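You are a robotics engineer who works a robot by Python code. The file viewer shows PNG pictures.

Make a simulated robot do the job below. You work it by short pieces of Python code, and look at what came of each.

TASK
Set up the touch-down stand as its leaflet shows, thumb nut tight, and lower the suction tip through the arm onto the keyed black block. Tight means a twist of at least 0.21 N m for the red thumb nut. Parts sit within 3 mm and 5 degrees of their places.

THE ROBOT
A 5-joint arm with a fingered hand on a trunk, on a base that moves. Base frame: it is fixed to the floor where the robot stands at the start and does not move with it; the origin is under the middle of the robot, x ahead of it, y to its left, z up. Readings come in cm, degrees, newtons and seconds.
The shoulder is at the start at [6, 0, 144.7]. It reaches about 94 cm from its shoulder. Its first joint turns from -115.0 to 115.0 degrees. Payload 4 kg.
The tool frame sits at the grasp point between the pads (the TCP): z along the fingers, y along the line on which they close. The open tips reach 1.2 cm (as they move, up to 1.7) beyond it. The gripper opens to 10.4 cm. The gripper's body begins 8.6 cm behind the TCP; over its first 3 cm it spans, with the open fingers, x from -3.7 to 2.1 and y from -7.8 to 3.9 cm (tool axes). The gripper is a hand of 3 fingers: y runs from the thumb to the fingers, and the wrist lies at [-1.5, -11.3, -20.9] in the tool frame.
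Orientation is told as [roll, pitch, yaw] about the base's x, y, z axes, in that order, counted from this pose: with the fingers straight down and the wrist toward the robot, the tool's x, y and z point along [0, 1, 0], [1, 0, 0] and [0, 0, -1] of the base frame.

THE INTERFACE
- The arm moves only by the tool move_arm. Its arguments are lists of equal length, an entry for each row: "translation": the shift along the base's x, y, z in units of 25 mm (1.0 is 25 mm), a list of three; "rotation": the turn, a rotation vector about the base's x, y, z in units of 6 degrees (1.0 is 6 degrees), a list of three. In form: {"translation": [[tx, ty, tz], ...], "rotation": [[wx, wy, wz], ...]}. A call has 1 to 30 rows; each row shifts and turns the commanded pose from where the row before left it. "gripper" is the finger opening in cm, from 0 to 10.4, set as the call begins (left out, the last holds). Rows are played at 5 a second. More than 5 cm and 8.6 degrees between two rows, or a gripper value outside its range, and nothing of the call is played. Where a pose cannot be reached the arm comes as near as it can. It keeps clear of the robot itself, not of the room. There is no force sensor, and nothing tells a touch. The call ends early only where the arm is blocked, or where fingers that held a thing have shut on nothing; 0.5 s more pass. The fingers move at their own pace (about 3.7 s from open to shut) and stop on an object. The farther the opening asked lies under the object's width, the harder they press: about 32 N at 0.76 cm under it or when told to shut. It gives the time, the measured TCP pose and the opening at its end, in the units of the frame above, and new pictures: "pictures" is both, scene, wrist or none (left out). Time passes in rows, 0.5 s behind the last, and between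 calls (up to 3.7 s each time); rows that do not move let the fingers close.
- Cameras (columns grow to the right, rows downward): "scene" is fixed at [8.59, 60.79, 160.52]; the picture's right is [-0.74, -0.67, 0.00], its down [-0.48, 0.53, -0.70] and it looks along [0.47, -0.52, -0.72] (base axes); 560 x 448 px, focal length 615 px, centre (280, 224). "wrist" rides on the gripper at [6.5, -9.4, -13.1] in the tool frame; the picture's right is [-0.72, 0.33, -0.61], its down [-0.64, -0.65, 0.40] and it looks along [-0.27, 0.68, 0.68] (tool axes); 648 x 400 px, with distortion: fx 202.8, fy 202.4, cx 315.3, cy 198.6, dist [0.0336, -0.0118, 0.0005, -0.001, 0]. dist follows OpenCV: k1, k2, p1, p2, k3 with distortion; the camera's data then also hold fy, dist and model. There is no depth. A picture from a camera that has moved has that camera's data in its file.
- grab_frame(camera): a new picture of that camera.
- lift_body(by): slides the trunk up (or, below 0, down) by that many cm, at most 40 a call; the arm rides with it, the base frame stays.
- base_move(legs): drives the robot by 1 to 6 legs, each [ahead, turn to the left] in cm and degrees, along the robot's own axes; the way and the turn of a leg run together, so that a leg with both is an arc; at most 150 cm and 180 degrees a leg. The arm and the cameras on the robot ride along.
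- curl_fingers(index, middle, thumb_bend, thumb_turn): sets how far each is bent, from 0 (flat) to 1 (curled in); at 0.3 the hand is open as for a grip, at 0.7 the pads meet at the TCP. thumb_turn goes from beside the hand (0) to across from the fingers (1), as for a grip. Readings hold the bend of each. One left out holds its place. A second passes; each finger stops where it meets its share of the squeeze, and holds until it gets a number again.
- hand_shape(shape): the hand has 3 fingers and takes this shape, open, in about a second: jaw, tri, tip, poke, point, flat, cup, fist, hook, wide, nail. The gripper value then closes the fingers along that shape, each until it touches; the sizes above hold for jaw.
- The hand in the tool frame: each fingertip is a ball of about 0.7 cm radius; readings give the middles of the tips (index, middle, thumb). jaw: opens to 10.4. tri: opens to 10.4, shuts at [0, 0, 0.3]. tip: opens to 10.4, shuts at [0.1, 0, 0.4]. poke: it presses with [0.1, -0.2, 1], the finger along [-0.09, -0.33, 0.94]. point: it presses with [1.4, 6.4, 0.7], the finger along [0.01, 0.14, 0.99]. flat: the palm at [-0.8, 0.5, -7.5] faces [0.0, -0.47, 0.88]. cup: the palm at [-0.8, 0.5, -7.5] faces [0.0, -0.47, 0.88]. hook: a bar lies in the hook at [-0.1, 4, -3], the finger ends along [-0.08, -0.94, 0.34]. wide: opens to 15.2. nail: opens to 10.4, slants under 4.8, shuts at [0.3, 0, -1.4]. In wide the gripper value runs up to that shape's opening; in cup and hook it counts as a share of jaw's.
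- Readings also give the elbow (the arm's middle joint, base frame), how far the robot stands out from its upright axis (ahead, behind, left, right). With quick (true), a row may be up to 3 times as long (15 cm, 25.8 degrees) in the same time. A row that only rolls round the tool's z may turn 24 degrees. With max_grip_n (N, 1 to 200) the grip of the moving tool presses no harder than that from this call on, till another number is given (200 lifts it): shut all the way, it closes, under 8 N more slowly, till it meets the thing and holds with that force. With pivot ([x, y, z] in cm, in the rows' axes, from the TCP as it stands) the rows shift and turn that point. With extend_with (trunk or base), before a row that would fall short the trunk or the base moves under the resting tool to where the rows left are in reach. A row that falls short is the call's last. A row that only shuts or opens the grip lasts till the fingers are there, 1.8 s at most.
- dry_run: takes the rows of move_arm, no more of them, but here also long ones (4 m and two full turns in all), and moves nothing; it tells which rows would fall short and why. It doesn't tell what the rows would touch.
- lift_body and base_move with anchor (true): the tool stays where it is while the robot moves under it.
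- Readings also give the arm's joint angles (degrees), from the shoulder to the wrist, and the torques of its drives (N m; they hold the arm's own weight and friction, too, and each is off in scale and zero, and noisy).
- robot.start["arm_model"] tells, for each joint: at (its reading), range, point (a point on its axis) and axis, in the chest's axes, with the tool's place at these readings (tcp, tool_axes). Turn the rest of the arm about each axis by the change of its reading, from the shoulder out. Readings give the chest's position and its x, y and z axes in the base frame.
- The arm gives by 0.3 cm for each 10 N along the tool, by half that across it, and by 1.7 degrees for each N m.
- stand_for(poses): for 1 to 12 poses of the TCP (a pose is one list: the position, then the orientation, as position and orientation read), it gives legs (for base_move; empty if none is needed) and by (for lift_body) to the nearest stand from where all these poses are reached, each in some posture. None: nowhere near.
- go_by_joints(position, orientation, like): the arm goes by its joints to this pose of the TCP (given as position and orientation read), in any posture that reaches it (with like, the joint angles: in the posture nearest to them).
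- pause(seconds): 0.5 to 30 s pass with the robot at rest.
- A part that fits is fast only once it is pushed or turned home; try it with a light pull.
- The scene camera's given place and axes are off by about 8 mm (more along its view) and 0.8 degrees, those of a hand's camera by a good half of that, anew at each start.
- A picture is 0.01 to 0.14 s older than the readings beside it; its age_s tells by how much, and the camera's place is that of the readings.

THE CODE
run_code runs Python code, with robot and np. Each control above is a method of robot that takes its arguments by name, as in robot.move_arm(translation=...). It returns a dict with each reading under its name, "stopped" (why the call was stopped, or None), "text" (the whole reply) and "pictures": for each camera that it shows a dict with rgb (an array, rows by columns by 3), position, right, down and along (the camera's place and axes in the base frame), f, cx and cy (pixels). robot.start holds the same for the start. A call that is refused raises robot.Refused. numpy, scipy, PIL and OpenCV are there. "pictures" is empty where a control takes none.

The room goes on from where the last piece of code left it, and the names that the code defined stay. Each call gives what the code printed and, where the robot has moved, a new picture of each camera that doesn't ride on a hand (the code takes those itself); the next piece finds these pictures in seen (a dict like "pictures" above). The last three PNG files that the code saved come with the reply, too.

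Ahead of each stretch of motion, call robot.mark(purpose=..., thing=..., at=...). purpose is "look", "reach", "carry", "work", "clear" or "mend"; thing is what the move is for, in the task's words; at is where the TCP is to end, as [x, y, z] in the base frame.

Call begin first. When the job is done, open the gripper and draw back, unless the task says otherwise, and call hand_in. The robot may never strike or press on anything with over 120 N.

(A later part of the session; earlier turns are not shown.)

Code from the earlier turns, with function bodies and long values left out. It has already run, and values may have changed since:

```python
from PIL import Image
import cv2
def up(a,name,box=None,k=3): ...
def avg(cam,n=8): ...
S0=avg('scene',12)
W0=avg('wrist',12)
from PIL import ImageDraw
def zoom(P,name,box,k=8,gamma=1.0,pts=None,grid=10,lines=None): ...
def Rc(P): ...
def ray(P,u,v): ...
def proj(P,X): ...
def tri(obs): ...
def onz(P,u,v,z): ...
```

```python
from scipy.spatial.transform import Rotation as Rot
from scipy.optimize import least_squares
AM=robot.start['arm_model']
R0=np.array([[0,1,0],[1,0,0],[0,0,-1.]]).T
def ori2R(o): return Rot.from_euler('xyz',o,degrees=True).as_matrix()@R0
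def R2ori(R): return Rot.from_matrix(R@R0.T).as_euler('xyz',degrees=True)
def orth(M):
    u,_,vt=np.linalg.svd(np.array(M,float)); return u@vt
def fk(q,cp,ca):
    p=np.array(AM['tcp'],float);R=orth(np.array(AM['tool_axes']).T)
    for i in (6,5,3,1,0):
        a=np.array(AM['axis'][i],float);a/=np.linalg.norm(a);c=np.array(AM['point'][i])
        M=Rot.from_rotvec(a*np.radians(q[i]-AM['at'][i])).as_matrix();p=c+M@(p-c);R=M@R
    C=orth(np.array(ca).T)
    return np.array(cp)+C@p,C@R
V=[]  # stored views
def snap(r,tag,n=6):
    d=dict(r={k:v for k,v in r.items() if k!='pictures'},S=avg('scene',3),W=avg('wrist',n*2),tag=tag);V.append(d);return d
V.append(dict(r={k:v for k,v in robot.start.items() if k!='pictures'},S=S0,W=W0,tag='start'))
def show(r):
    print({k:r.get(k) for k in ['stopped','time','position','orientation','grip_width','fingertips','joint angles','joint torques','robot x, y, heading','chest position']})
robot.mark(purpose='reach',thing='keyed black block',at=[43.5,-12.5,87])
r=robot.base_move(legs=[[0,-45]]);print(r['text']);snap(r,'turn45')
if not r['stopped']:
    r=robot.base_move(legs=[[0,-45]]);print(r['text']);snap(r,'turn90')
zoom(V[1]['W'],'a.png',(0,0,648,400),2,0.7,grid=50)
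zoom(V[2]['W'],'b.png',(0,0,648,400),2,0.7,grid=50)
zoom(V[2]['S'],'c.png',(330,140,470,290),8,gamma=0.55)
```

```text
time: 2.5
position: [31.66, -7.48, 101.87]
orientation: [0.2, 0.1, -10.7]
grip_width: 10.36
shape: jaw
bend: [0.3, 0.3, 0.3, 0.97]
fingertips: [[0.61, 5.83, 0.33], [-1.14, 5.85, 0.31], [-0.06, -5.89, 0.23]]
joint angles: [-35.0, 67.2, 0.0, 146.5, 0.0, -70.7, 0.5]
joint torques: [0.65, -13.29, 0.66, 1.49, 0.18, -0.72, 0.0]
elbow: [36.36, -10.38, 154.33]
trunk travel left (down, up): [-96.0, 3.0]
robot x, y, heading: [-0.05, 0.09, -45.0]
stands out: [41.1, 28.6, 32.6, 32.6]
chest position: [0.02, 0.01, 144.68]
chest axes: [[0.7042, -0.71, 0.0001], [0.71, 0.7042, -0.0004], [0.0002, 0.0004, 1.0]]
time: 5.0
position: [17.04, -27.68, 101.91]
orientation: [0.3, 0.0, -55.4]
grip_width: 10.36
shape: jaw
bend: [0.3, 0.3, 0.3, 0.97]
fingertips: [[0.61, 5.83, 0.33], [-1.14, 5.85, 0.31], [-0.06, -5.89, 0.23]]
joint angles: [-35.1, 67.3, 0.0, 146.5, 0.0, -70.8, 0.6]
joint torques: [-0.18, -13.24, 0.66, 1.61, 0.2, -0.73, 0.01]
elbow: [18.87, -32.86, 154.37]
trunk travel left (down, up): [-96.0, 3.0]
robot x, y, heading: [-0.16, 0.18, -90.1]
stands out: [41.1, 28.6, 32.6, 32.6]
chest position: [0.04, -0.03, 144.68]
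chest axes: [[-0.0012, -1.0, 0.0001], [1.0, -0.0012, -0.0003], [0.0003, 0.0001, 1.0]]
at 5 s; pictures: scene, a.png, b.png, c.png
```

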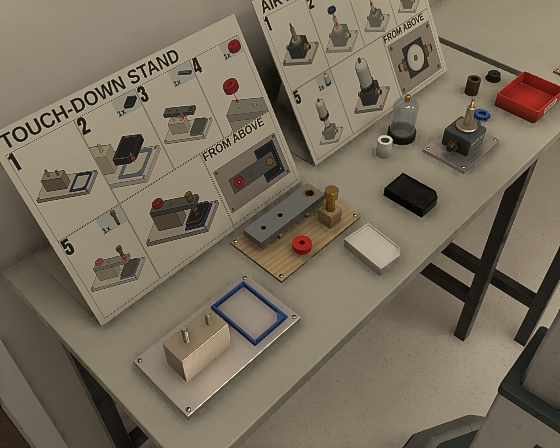

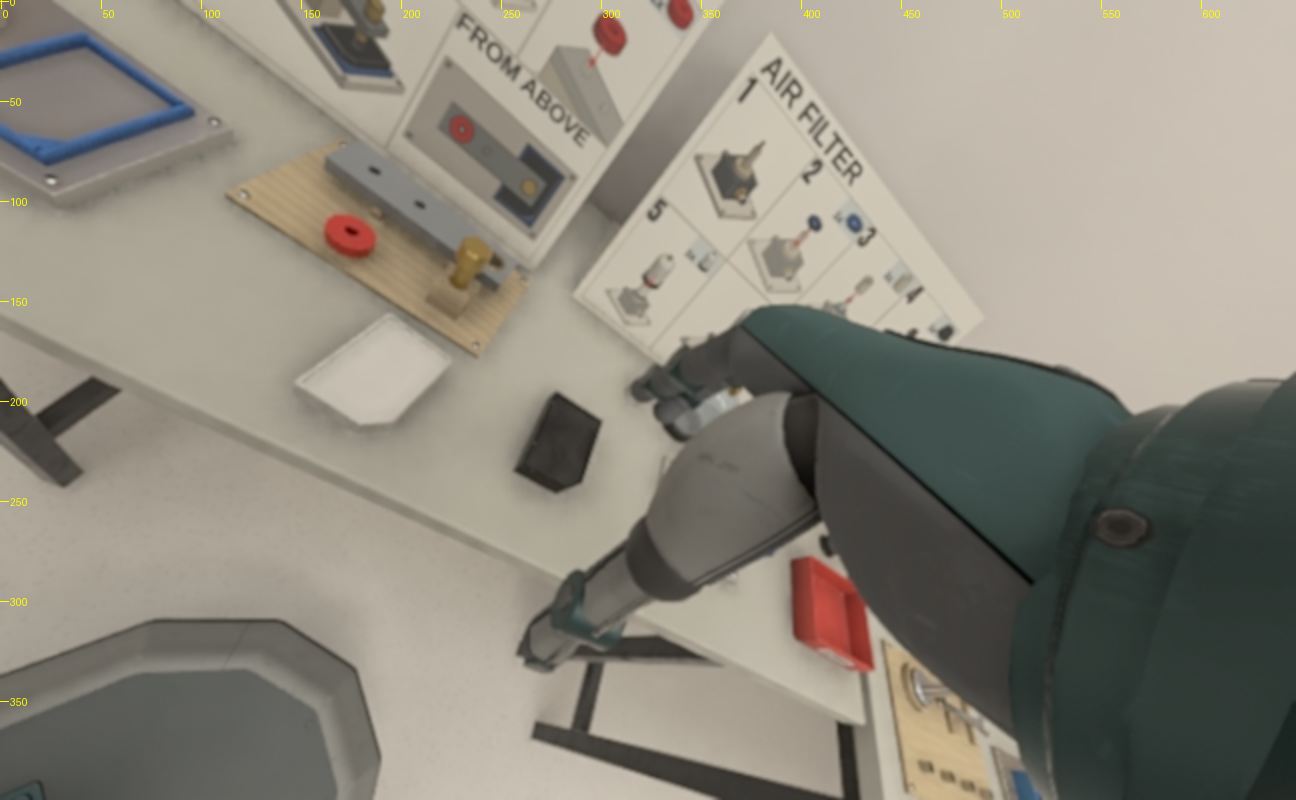

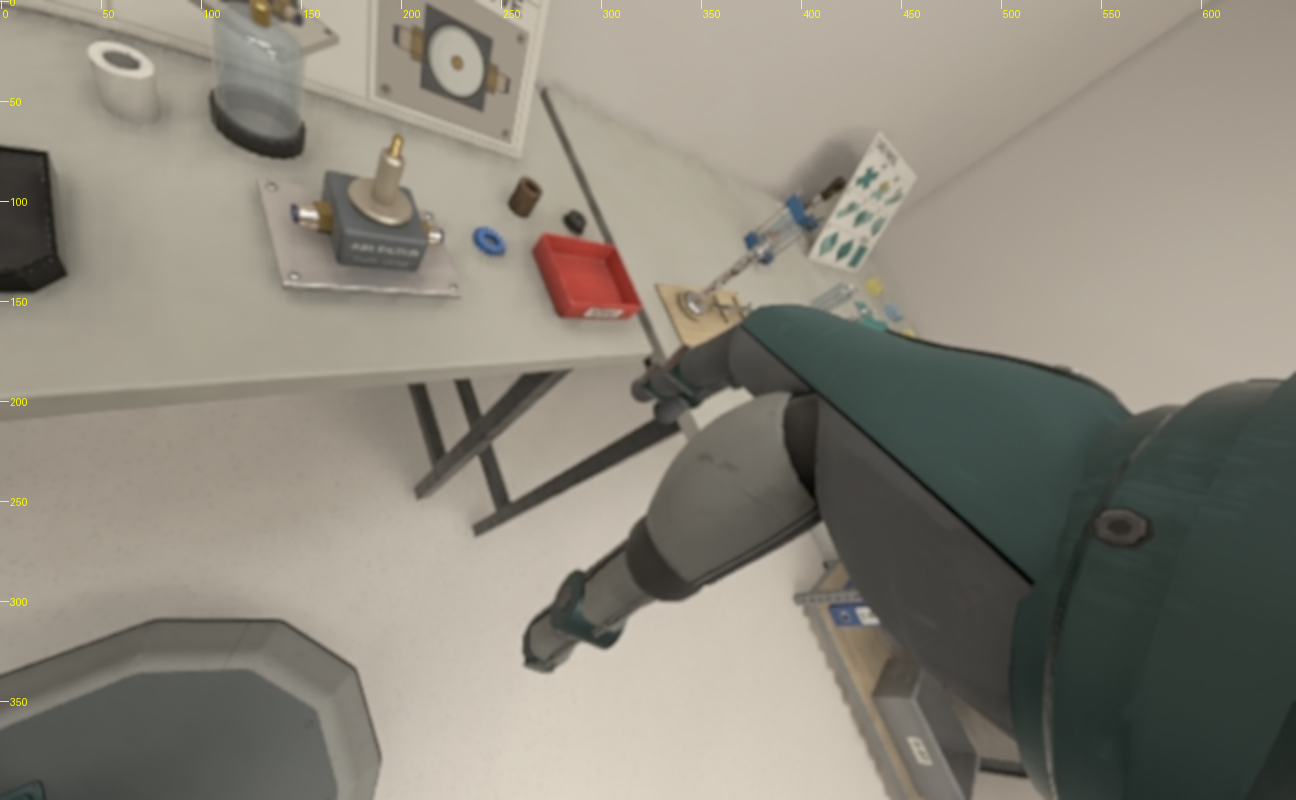

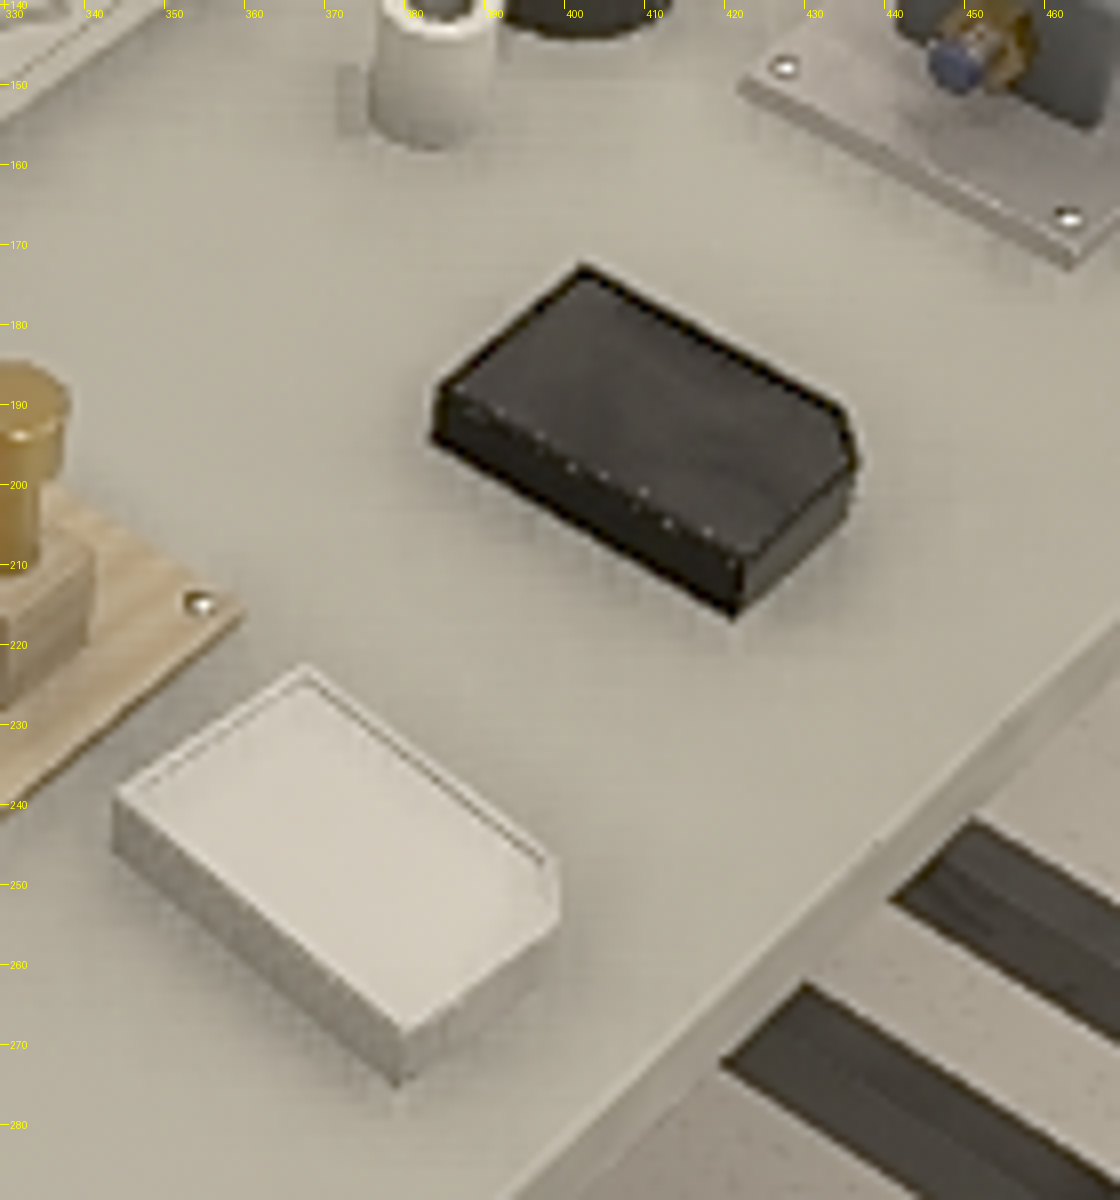

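```python
zoom(V[1]['W'],'a.png',(0,0,150,120),8,0.7)
zoom(V[1]['W'],'b.png',(140,55,310,255),6,0.7)
zoom(V[2]['W'],'c.png',(110,50,330,170),6,0.7)
```

```text
at 5 s; pictures: a.png, b.png, c.png
```

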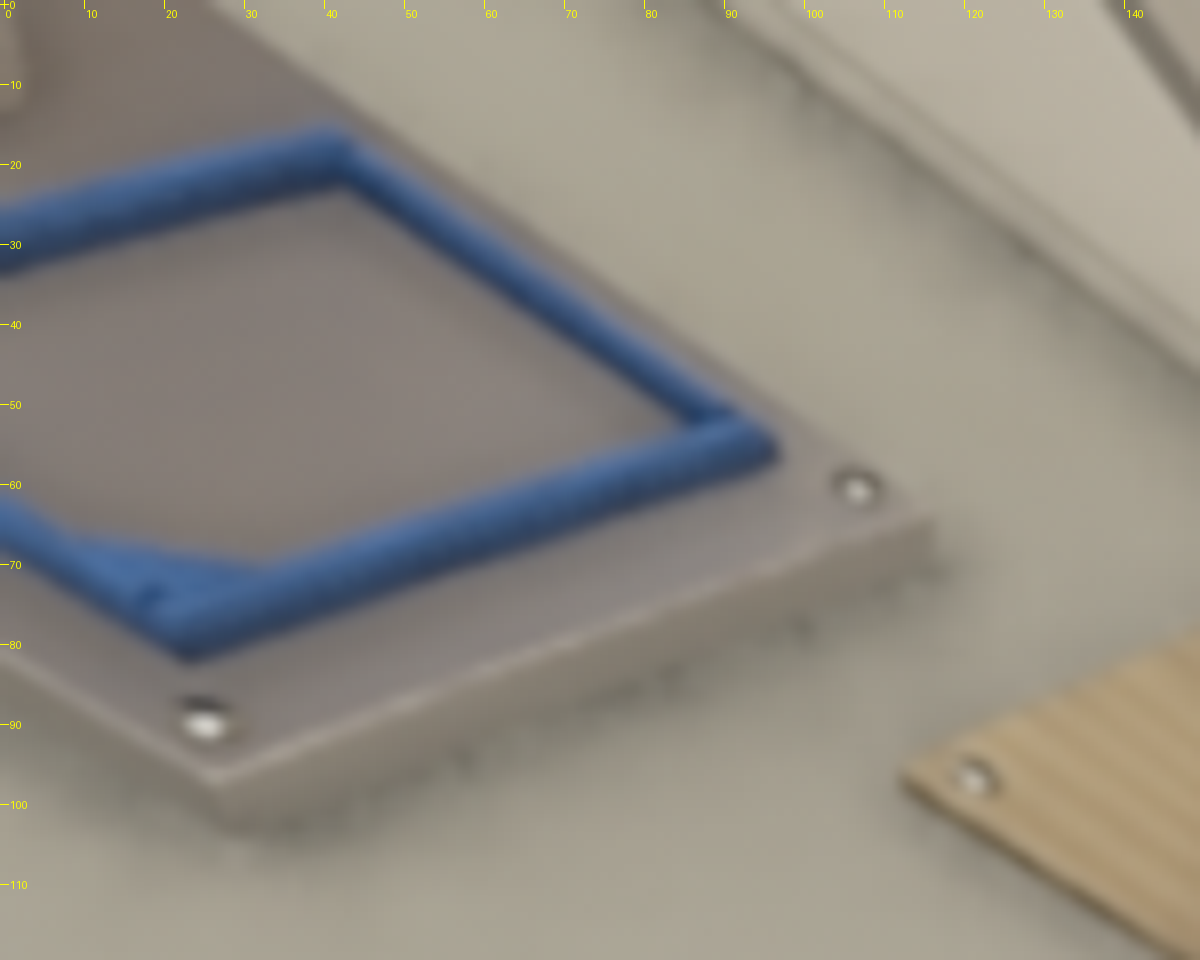

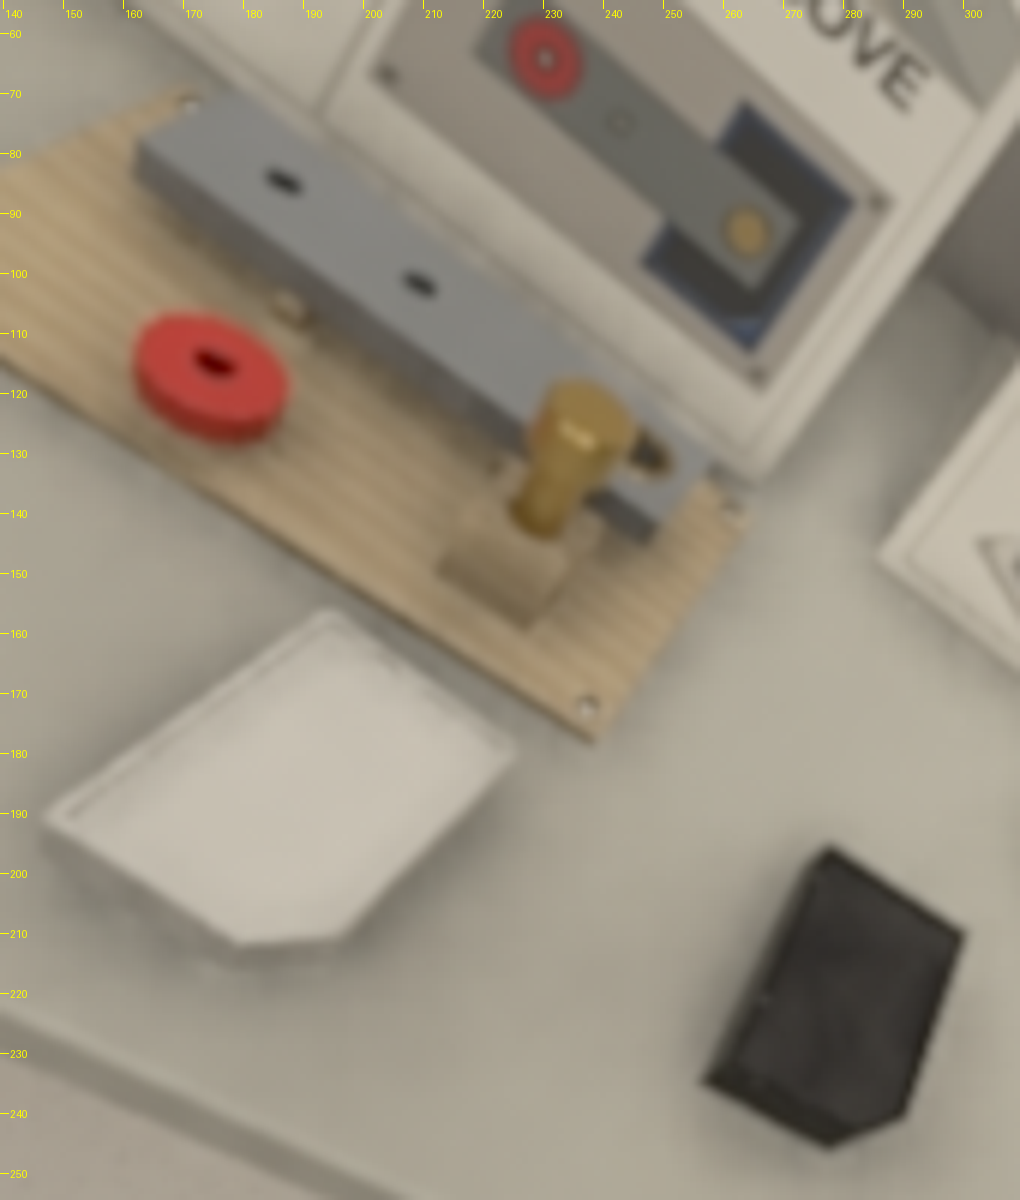

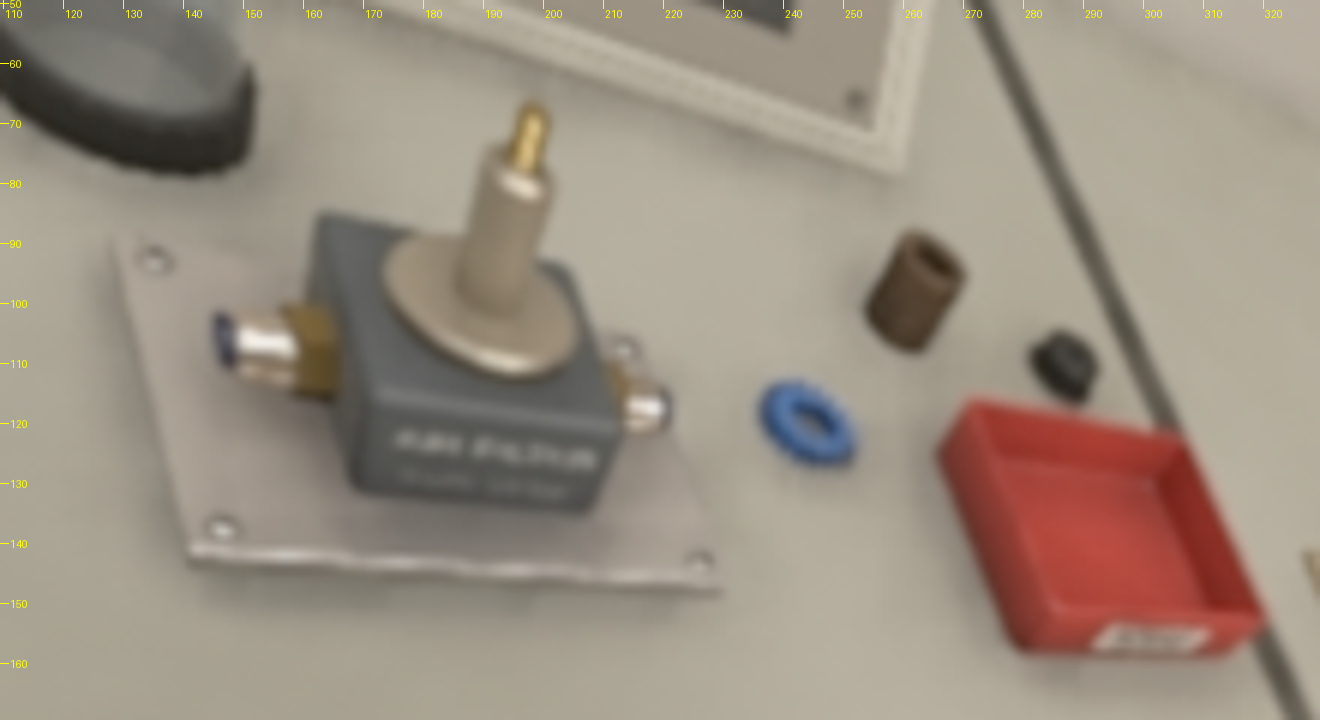

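```python
zoom(V[2]['S'],'a.png',(400,55,560,185),8,0.7)
zoom(V[0]['S'],'b.png',(335,225,480,305),9,0.6,pts=proj(S0,np.array(V[0]['r']['position'])+np.array(V[0]['r']['fingertips'])@ori2R(V[0]['r']['orientation']).T))
zoom(V[0]['W'],'c.png',(240,160,380,350),6,0.6,pts=proj(W0,np.array(V[0]['r']['position'])+np.array(V[0]['r']['fingertips'])@ori2R(V[0]['r']['orientation']).T))
for v in V:
    r=v['r'];R=ori2R(r['orientation']);p,Rf=fk(r['joint angles'],r['chest position'],r['chest axes'])
    print(R.T@(v['W']['position']-r['position']),Rot.from_matrix(R.T@Rc(v['W'])).as_rotvec(degrees=True),p-r['position'],R2ori(Rf)-r['orientation'])
```

```text
[  6.58  -9.24 -13.24] [-38.57  47.9  134.58] [0.05 0.04 0.09] [ 0.16  0.   -0.08]
[  6.3   -9.62 -12.96] [-38.67  48.2  134.37] [-0.08 -0.17  0.03] [ 0.08 -0.1   0.07]
[  6.44  -9.49 -13.02] [-38.83  47.91 134.44] [ 0.01  0.03 -0.03] [ 0.05 -0.   -0.05]
at 5 s; pictures: a.png, b.png, c.png
```

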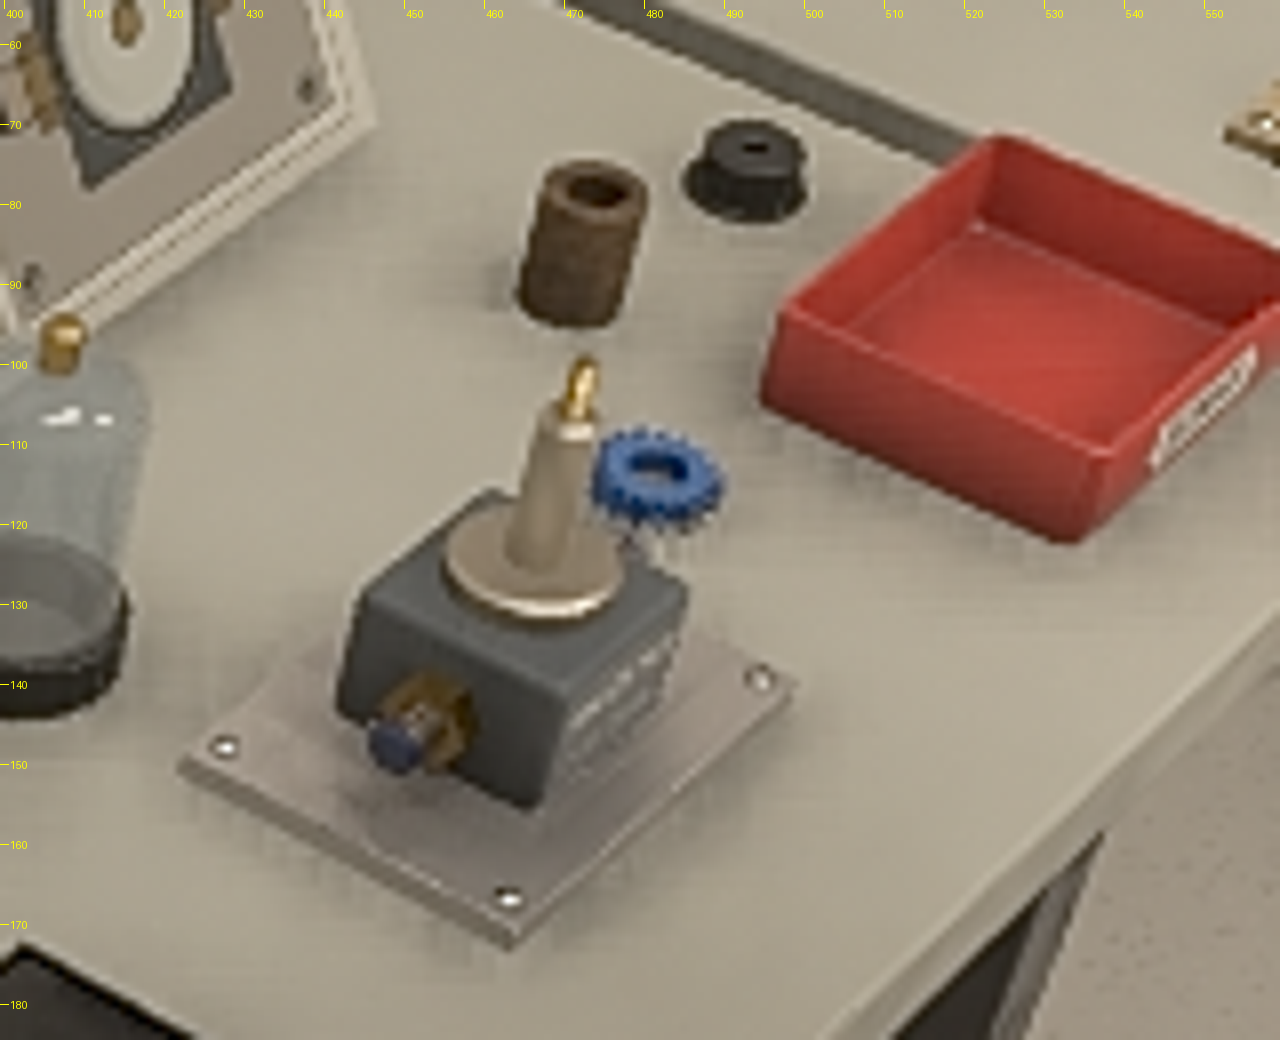

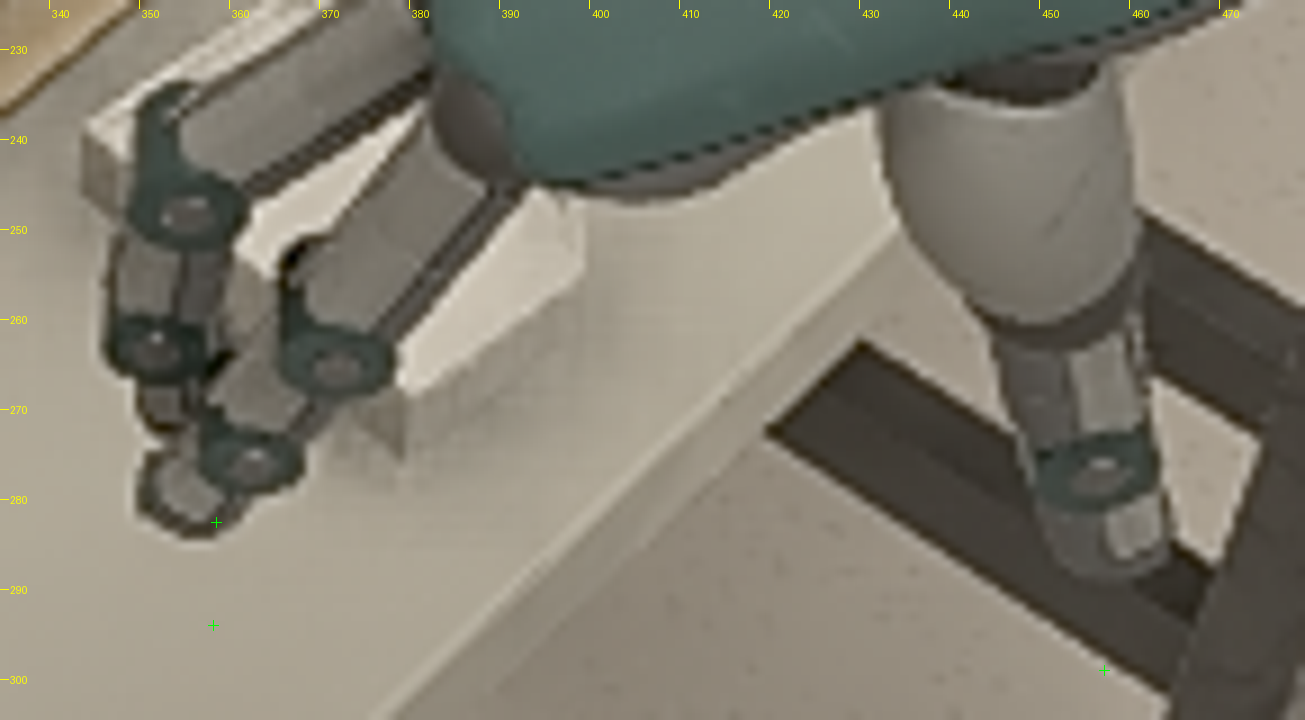

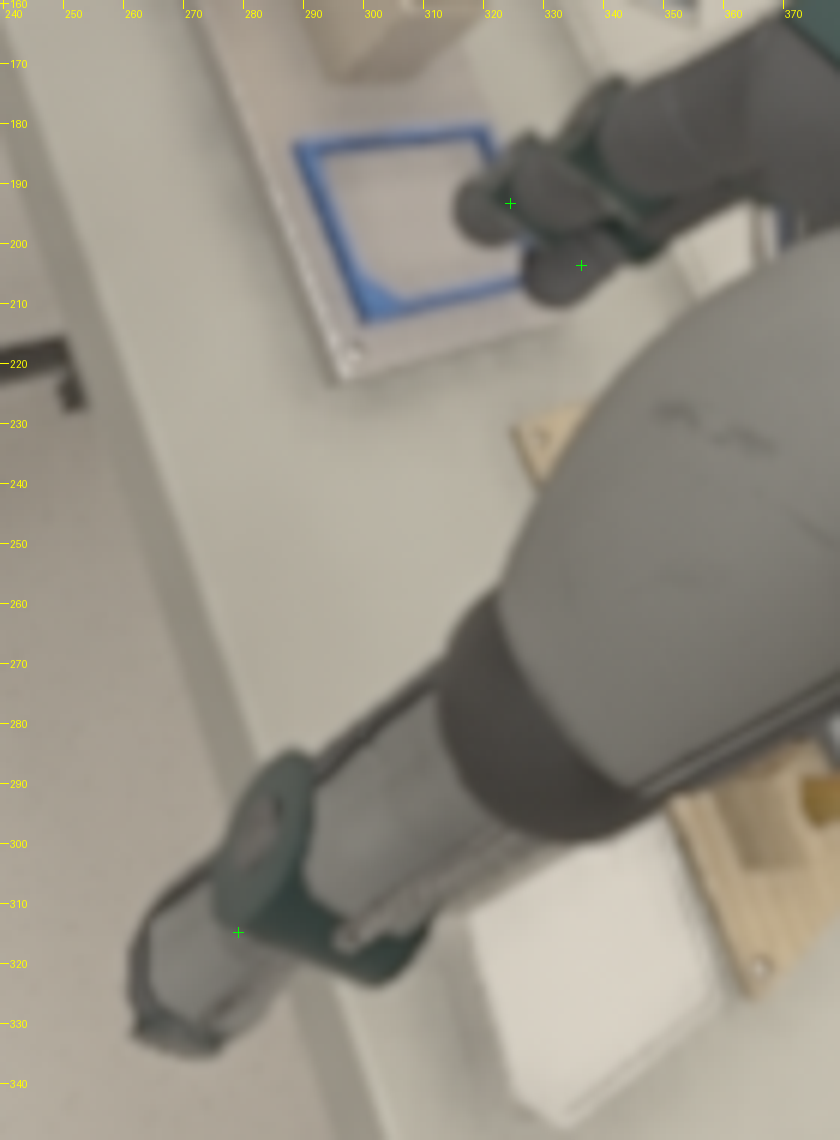

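```python
print([robot.grab_frame(camera='wrist')['pictures']['wrist']['position'] for _ in range(3)], V[2]['W']['position'])
OBS={'S':dict(pFR=(244.36,277.2),pNR=(293.5,316.2),pNL=(187.9,408.8),pFL=(139.2,359.9),cNR=(299.6,316.9),postNR=(227.6,323.9),postNL=(181.9,361.5),
 tNL=(280.75,275.4),tFL=(235.1,240.6),tNR=(354.5,214.9),h1=(262.9,227.1),h2=(279.5,214.6),h3=(308.75,192.6),nut=(301.5,242.0),tip=(331.25,189.5),
 lnut=(238.5,181.5),lpin=(249.75,174.1),lbl=(232.4,209.1),lbr=(287.1,170.5),ltip=(269.0,160.8),
 fFL=(427.6,147.75),fNL=(463,166.75),fNR=(494.6,139.4),brown=(473.9,78),blue=(481.6,113),fstud=(472.6,99.6),l2=(437.9,65.75),
 bFR=(402.4,172.4),bFL=(384,188),bNLb=(421.1,217.2),bFLb=(383.25,194.5),bCR=(435.1,189.75)),
 1:dict(pNR=(25.1,89.4),pFR=(106.6,60.4),cNR=(26.4,97),tNL=(121.4,96.75),h1=(186.8,84.8),h2=(209.5,101.8),nut=(175.3,115),tNR=(237.5,172.2),tFR=(261.7,138.7),tFL=(171,71.7),lnut=(230.5,64.5),lpin=(242.8,74.8),lbl=(203.7,66.8),lbr=(265.8,117.3),ltip=(264.2,93),tip=(237.5,122.8),bFL=(277.7,195),bFR=(300.5,210),bNLb=(256.2,234.8),bCR=(290.5,240.3)),
 2:dict(fFL=(135.2,92.7),fNL=(146.5,137.5),fNR=(226.2,143),brown=(265.2,92.8),blue=(244.7,119.2),fstud=(198.7,67.3),l2=(252.2,66.2)),
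 0:dict(pNR=(298.5,218.1),pNL=(264.5,131.4),cNR=(297.05,222.05),postNR=(307.4,160.9),postNL=(293.7,127.8),tNL=(329.5,232.3),tNR=(366.1,320.6),lbr=(402.9,279),bFL=(390,367.4),bFLb=(382.1,365.75))}
SAMEZ=[['pFR','pNR','pNL','pFL'],['tNL','tFL','tNR','tFR'],['h1','h2','h3'],['fFL','fNL','fNR'],['bFR','bFL','bCR'],['bNLb','bFLb'],['postNR','postNL']]
def mk(P,pos,R):
    Q=dict(P);Q['position']=np.array(pos);Q['right'],Q['down'],Q['along']=R.T;return Q
def adj(P,d):
    R=Rc(P);return mk(P,P['position']+R@d[:3],R@Rot.from_rotvec(np.radians(d[3:])).as_matrix())
def tool(v):
    r=v['r'];return np.array(r['position'],float),ori2R(r['orientation'])
def mount():
    ps=[];Rs=[]
    for v in V:
        p,R=tool(v);ps.append(R.T@(v['W']['position']-p));Rs.append(R.T@Rc(v['W']))
    return np.median(ps,0),orth(np.median(Rs,0))
CAL=dict(s=np.zeros(6),w=np.zeros(6),v={});LM={}
def BA(verbose=True,sp=0.07,sr=0.12):
    names=sorted({n for o in OBS.values() for n in o});views=[k for k in OBS if k!='S']
    X0=[]
    for n in names:
        if n in LM: X0.append(LM[n]);continue
        ob=[((adj(S0,CAL['s']) if k=='S' else adj(V[k]['W'],CAL['w'])),*o[n]) for k,o in OBS.items() if n in o]
        X0.append(tri(ob)[0] if len(ob)>1 else onz(*ob[0],86.5))
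    nv=len(views);ix={n:i for i,n in enumerate(names)}
    def res(x,det=False):
        X=x[12+6*nv:].reshape(-1,3);out=[x[:3]/[.7,.7,1.2],x[3:6]/.7,x[6:9]/[.4,.4,.6],x[9:12]/.45];D={}
        for k,o in OBS.items():
            if k=='S':P=adj(S0,x[:6]);sg=.3
            else:
                j=views.index(k);d=x[12+6*j:18+6*j];P=adj(adj(V[k]['W'],d),x[6:12]);out.append(d/([sp]*3+[sr]*3));sg=.45
            e=proj(P,X[[ix[n] for n in o]])-np.array(list(o.values()));out.append(e.ravel()/sg);D[k]=dict(zip(o,e))
        for g in SAMEZ:
            z=X[[ix[n] for n in g if n in ix],2];out.append((z-z.mean())/.01)
        return D if det else np.concatenate(out)
    x0=np.r_[CAL['s'],CAL['w'],np.concatenate([CAL['v'].get(k,np.zeros(6)) for k in views]),np.ravel(X0)]
    so=least_squares(res,x0,loss='soft_l1',f_scale=2);x=so.x
    sd=np.sqrt(np.diag(np.linalg.pinv(so.jac.T@so.jac)))
    CAL['s']=x[:6];CAL['w']=x[6:12]
    for j,k in enumerate(views):CAL['v'][k]=x[12+6*j:18+6*j]
    for n,X in zip(names,x[12+6*nv:].reshape(-1,3)):LM[n]=X
    print('cost',so.cost,'scene',x[:6],sd[:6],'wrist',x[6:12],sd[6:12])
    if verbose:
        for k in views:print(k,CAL['v'][k])
        for n,s_ in zip(names,sd[12+6*nv:].reshape(-1,3)):print(n,LM[n],s_)
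    for k,d in res(x,True).items():
        print(k,'rms %.2f'%np.sqrt(np.mean(np.square(list(d.values())))),{n:e for n,e in d.items() if np.abs(e).max()>.8})
BA()
SC=lambda i=-1:adj(V[i]['S'],CAL['s'])
def WC(i=-1):
    i%=len(V);return adj(adj(V[i]['W'],CAL['v'].get(i,np.zeros(6))),CAL['w'])
def tips(v):
    p,R=tool(v);return p+np.array(v['r']['fingertips'])@R.T
zoom(SC(0),'b.png',(335,225,480,305),9,0.6,pts=proj(SC(0),tips(V[0])))
zoom(WC(0),'c.png',(240,160,380,350),6,0.6,pts=proj(WC(0),tips(V[0])))
```

```text
[array([ 16.9 , -16.25, 114.96]), array([ 16.9 , -16.25, 114.96]), array([ 16.9 , -16.25, 114.96])] [ 16.9  -16.25 114.96]
cost 10.693530611713225 scene [ 0.04  0.54  0.57 -1.24  0.1   0.83] [0.56 0.46 0.81 0.23 0.29 0.31] wrist [ 0.22 -0.18  0.14  0.44 -0.12  0.12] [0.29 0.27 0.42 0.26 0.26 0.26]
1 [ 0.03 -0.02 -0.01  0.01  0.05  0.  ]
2 [-0.    0.01  0.   -0.02 -0.   -0.02]
0 [-0.02  0.01  0.01  0.03 -0.05  0.03]
bCR [ 39.24 -13.28  86.17] [0.48 0.37 0.7 ]
bFL [46.11 -8.09 86.17] [0.57 0.36 0.7 ]
bFLb [46.14 -8.15 84.48] [0.57 0.37 0.71]
bFR [ 45.92 -13.37  86.17] [0.57 0.4  0.7 ]
bNLb [38.21 -7.82 84.47] [0.47 0.32 0.71]
blue [ 44.19 -38.76  85.43] [0.62 0.61 0.73]
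brown [ 49.88 -44.77  87.92] [0.7  0.69 0.72]
cNR [40.25 21.46 85.57] [0.48 0.37 0.66]
fFL [ 46.55 -22.82  85.45] [0.58 0.41 0.67]
fNL [ 38.91 -22.43  85.45] [0.5  0.38 0.67]
fNR [ 38.36 -33.06  85.45] [0.52 0.48 0.67]
fstud [ 42.55 -27.99  95.28] [0.55 0.44 0.6 ]
h1 [54.99 13.09 87.26] [0.65 0.39 0.66]
h2 [54.82  9.27 87.26] [0.65 0.38 0.66]
h3 [54.48  2.21 87.26] [0.64 0.37 0.66]
l2 [ 58.55 -45.57  86.81] [0.8  0.71 0.72]
lbl [61.19 13.68 87.66] [0.73 0.43 0.66]
lbr [60.61  0.71 87.58] [0.73 0.4  0.68]
lnut [62.8  10.34 90.48] [0.75 0.43 0.64]
lpin [62.59  7.87 90.56] [0.74 0.42 0.64]
ltip [62.42  3.29 90.52] [0.74 0.41 0.64]
nut [48.63 11.07 86.67] [0.57 0.35 0.66]
pFL [52.14 41.27 85.75] [0.66 0.6  0.66]
pFR [51.13 21.55 85.75] [0.61 0.42 0.66]
pNL [41.88 41.76 85.75] [0.53 0.57 0.66]
pNR [40.89 22.06 85.75] [0.49 0.37 0.66]
postNL [44.99 39.13 90.65] [0.56 0.55 0.63]
postNR [44.56 31.32 90.65] [0.54 0.47 0.63]
tFL [57.74 16.85 85.14] [0.69 0.42 0.67]
tFR [57.26 -0.87 85.14] [0.7  0.39 0.67]
tNL [47.51 17.29 85.14] [0.56 0.37 0.67]
tNR [46.63 -0.39 85.14] [0.55 0.32 0.67]
tip [49.09  3.37 92.22] [0.57 0.33 0.62]
S rms 0.09 {}
1 rms 0.14 {}
2 rms 0.11 {}
0 rms 0.21 {}
at 5 s; pictures: b.png, c.png
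```

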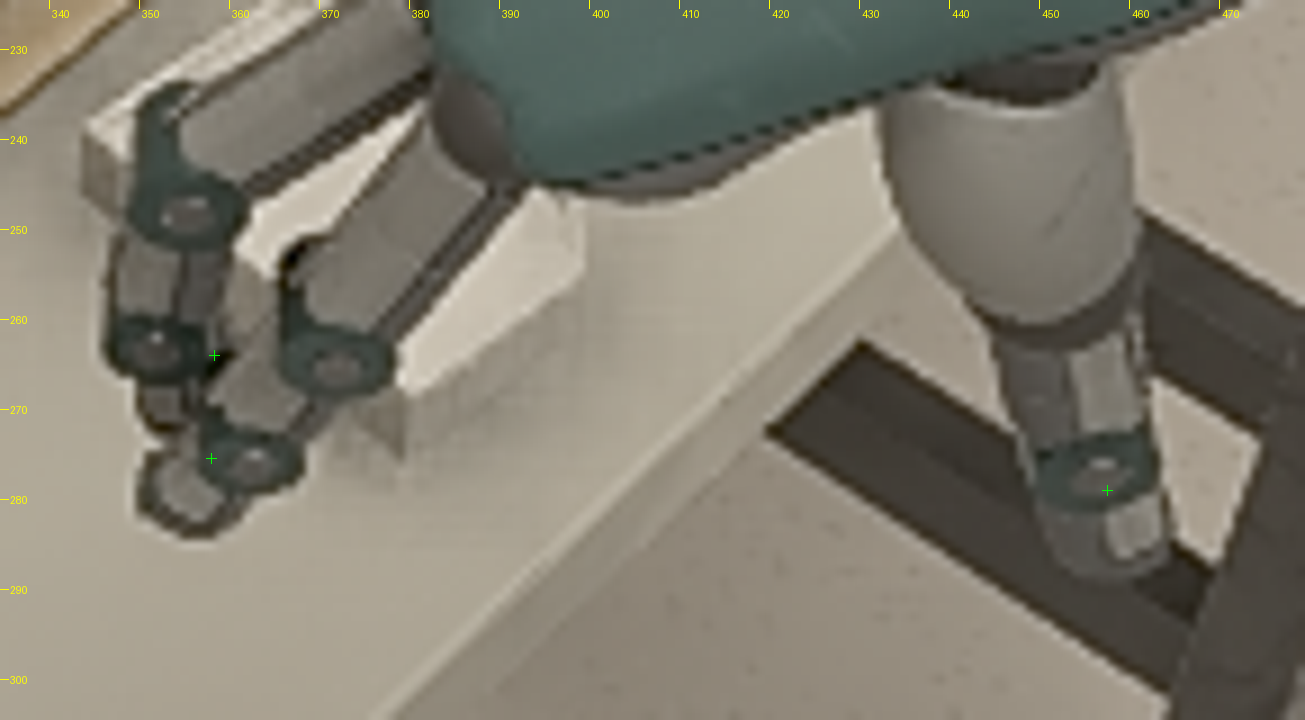

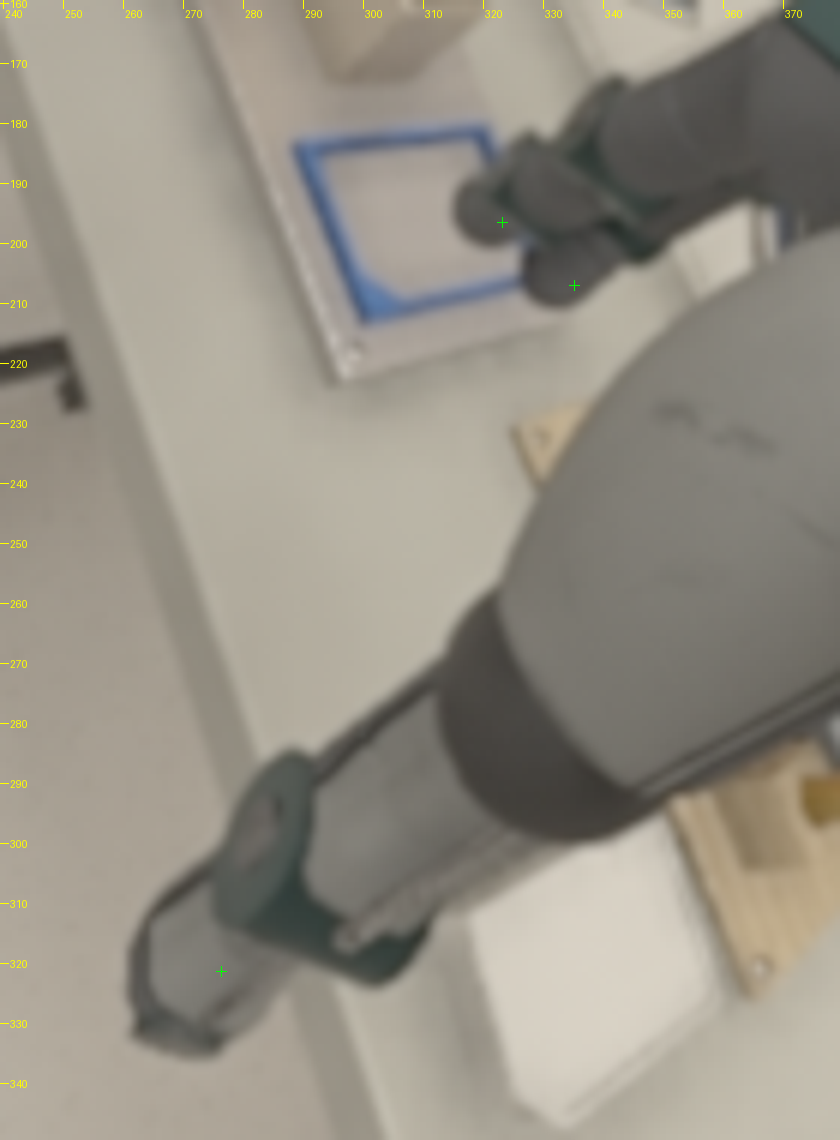

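```python
last=r
def ik(p,R,r,q0=None,wz=1.0):
    q0=np.array(r['joint angles'] if q0 is None else q0,float);I=[0,1,3,5,6]
    def f(x):
        q=q0.copy();q[I]=x;pp,RR=fk(q,r['chest position'],r['chest axes'])
        return np.r_[(pp-p)*30,Rot.from_matrix(RR@R.T).as_rotvec(degrees=True)*[1,1,wz]]
    q=q0.copy();q[I]=least_squares(f,q0[I]).x
    return q,fk(q,r['chest position'],r['chest axes'])[1]
def plan(wps,step=2.0,rstep=5.0,wz=0.02,r=None):
    # wps: list of (pos, R or None[, step]); yaw is left to follow the arm when wz is small
    r=r or last;p=np.array(r['position'],float);R=ori2R(r['orientation']);q,R=ik(p,R,r);T=[];Wv=[]
    for w in wps:
        p1=np.array(w[0],float);q1,R1=ik(p1,R if w[1] is None else w[1],r,q,wz);st=w[2] if len(w)>2 else step
        rv=Rot.from_matrix(R1@R.T).as_rotvec();n=int(max(1,np.ceil(np.linalg.norm(p1-p)/st),np.ceil(np.degrees(np.linalg.norm(rv))/rstep)))
        pa,Ra=p.copy(),R.copy()
        for i in range(1,n+1):
            pi=pa+(p1-pa)*i/n;q,Ri=ik(pi,Rot.from_rotvec(rv*i/n).as_matrix()@Ra,r,q,wz)
            T.append(((pi-p)/2.5).tolist());Wv.append((Rot.from_matrix(Ri@R.T).as_rotvec(degrees=True)/6).tolist());p,R=pi,Ri
    return T,Wv,q,R
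def go(wps,step=2.0,rstep=5.0,wz=0.02,dry=False,**kw):
    global last
    T,Wv,q,R=plan(wps,step,rstep,wz)
    if dry:
        print(len(T),q,R2ori(R),robot.dry_run(translation=T,rotation=Wv)['text']);return
    last=robot.move_arm(translation=T,rotation=Wv,**kw);show(last);return last
DOWN=ori2R([0,0,0])
robot.mark(purpose='reach',thing='keyed black block',at=[42,-10.6,86.3])
last=robot.base_move(legs=[[4.5,0]]);show(last)
go([([42,-10.6,93],DOWN)],step=3,dry=True)
```

```text
{'stopped': None, 'time': 6.6, 'position': [17.18, -32.18, 101.9], 'orientation': [0.3, 0.0, -55.4], 'grip_width': 10.41, 'fingertips': [[0.61, 5.83, 0.33], [-1.14, 5.85, 0.31], [-0.06, -5.89, 0.23]], 'joint angles': [-35.1, 67.3, 0.0, 146.5, 0.0, -70.8, 0.6], 'joint torques': [0.26, -12.68, 0.73, 1.93, 0.18, -0.83, -0.02], 'robot x, y, heading': [0.08, -4.46, -90.1], 'chest position': [-0.06, -4.37, 144.66]}
12 [-87.76  75.67   0.   115.31   0.   -47.98   0.02] [-0.   -0.   -2.37] would fall short: row 1, 2, 3, 4, 5, 6, 7, 8, 9, 10, 11, 12 (row 1: the arm would meet the robot's body; short by 2.1 cm and 4.0 degrees; another posture of the arm reaches the last pose; with extend_with the robot looks for a place from which the rows are in reach)
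fingertips at the last pose, as now bent (base frame): [[47.7, -10.2, 92.7], [47.7, -11.9, 92.6], [35.9, -10.3, 92.8]]
at 7 s; pictures: scene
```

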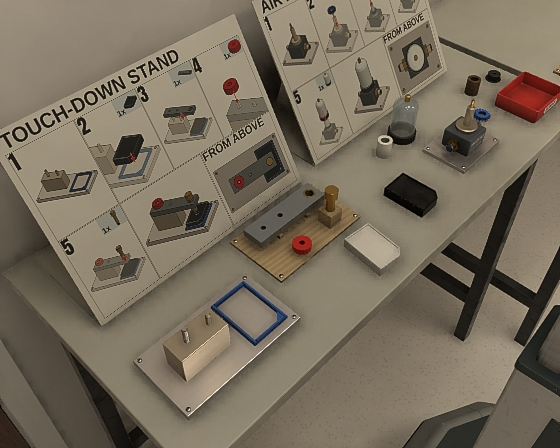

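```python
def shoulder(r=None):
    r=r or last;return np.array(r['chest position'])+6*np.array(r['chest axes'][0])
sh=shoulder()
pol=lambda rad,az,z:[sh[0]+rad*np.cos(np.radians(az)),sh[1]+rad*np.sin(np.radians(az)),z]
wps=[(pol(30.5,-42,101.3),DOWN),(pol(33,-31,100.5),DOWN),(pol(35.5,-20,99.3),DOWN),(pol(38.5,-9,97),DOWN),([42,-10.6,92],DOWN)]
T,Wv,q,R=plan(wps,3.5,6);t=robot.dry_run(translation=T,rotation=Wv)['text'];print(t)
if 'would fall short' not in t:
    go(wps,3.5,6);snap(last,'over block')
    zoom(V[-1]['W'],'a.png',(0,0,648,400),2,0.7,grid=50)
```

```text
would fall short: row 3, 4, 5, 6, 7, 8, 9, 10, 11, 12, 13 (row 3: the arm would meet the robot's body; short by 2.6 cm and 5.0 degrees; another posture of the arm reaches the last pose; with extend_with the robot looks for a place from which the rows are in reach)
fingertips at the last pose, as now bent (base frame): [[47.7, -10.2, 91.7], [47.7, -11.9, 91.6], [35.9, -10.3, 91.8]]
at 7 s; pictures: scene
```

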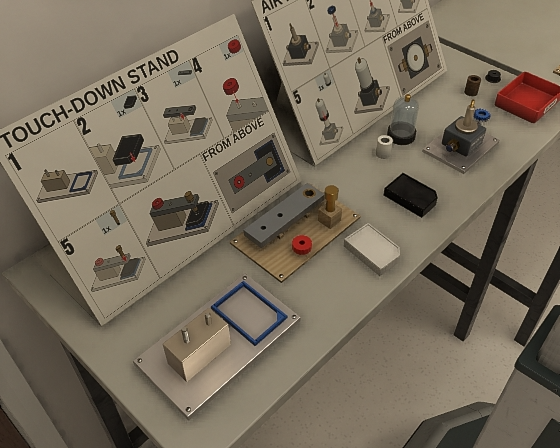

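```python
def test(wps,step=3.5,rstep=6,wz=0.02):
    T,Wv,q,R=plan(wps,step,rstep,wz);t=robot.dry_run(translation=T,rotation=Wv)['text'];print(len(T),q,t.split('\n')[0]);return 'would fall short' not in t
for rad in (33,36,40,45):
    test([(pol(rad,-50,102),DOWN)]+[(pol(rad,a,102),DOWN) for a in range(-45,21,5)],4.5)
```

```text
16 [-107.49   62.35    0.    140.21    0.    -59.56    0.04] would fall short: row 5, 6, 7, 8, 9, 10, 11, 12, 13, 14, 15, 16 (row 5: the arm would meet the robot's body; short by 0.9 cm and 2.0 degrees; no clear posture reaches the last pose from here; with extend_with the robot looks for a place from which the rows are in reach)
16 [-107.71   60.87    0.    136.17    0.    -54.04    0.04] would fall short: row 6, 7, 8, 9, 10, 11, 12, 13, 14, 15, 16 (row 6: the arm would meet the robot's body; short by 1.2 cm and 2.0 degrees; no clear posture reaches the last pose from here; with extend_with the robot looks for a place from which the rows are in reach)
17 [-107.95   59.84    0.    130.32    0.    -47.16    0.04] would fall short: row 17 (row 17: the arm would meet the robot's body; short by 1.3 cm and 1.0 degrees; no clear posture reaches the last pose from here; with extend_with the robot looks for a place from which the rows are in reach)
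18 [-108.19   59.82    0.    122.28    0.    -39.1     0.04] would fall short: row 18 (row 18: the arm would meet the robot's body; short by 1.4 cm and 2.0 degrees; no clear posture reaches the last pose from here; with extend_with the robot looks for a place from which the rows are in reach)
at 7 s; pictures: scene
```

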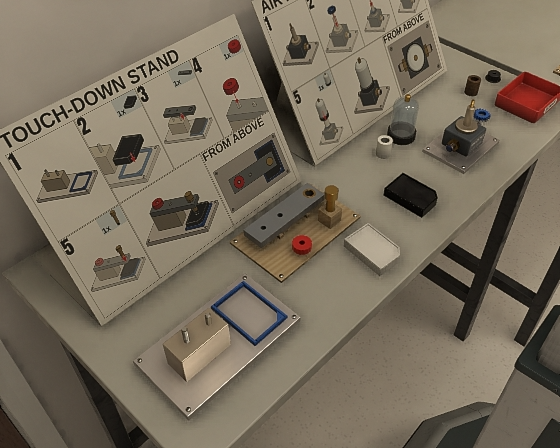

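```python
wps=[(pol(34,-46,102),DOWN),(pol(39,-36,102),DOWN),(pol(40.5,-25,101.5),DOWN),(pol(41,-14,100),DOWN),(pol(41.7,-5,96.5),DOWN),([42,-10.6,92],DOWN)]
if test(wps) and test(wps+[([42,-10.6,86],DOWN)]):
    go(wps,3.5,6);snap(last,'over block')
    zoom(V[-1]['W'],'a.png',(0,0,648,400),2,0.7,grid=50,pts=proj(WC(),list(LM.values())))
```

```text
16 [-87.76  77.38   0.   113.8    0.   -48.18   0.02] every row is in reach
18 [-87.76  87.49   0.   103.91   0.   -48.4    0.02] every row is in reach
{'stopped': None, 'time': 10.7, 'position': [41.72, -10.45, 91.94], 'orientation': [0.3, 0.0, -2.5], 'grip_width': 10.41, 'fingertips': [[0.61, 5.83, 0.33], [-1.14, 5.85, 0.31], [-0.06, -5.89, 0.23]], 'joint angles': [-88.1, 77.5, 0.0, 114.4, 0.0, -48.8, 0.4], 'joint torques': [-0.53, -16.96, 0.61, 0.02, 0.17, -0.64, 0.04], 'robot x, y, heading': [0.08, -4.47, -90.1], 'chest position': [-0.05, -4.41, 144.66]}
at 11 s; pictures: scene, a.png
```

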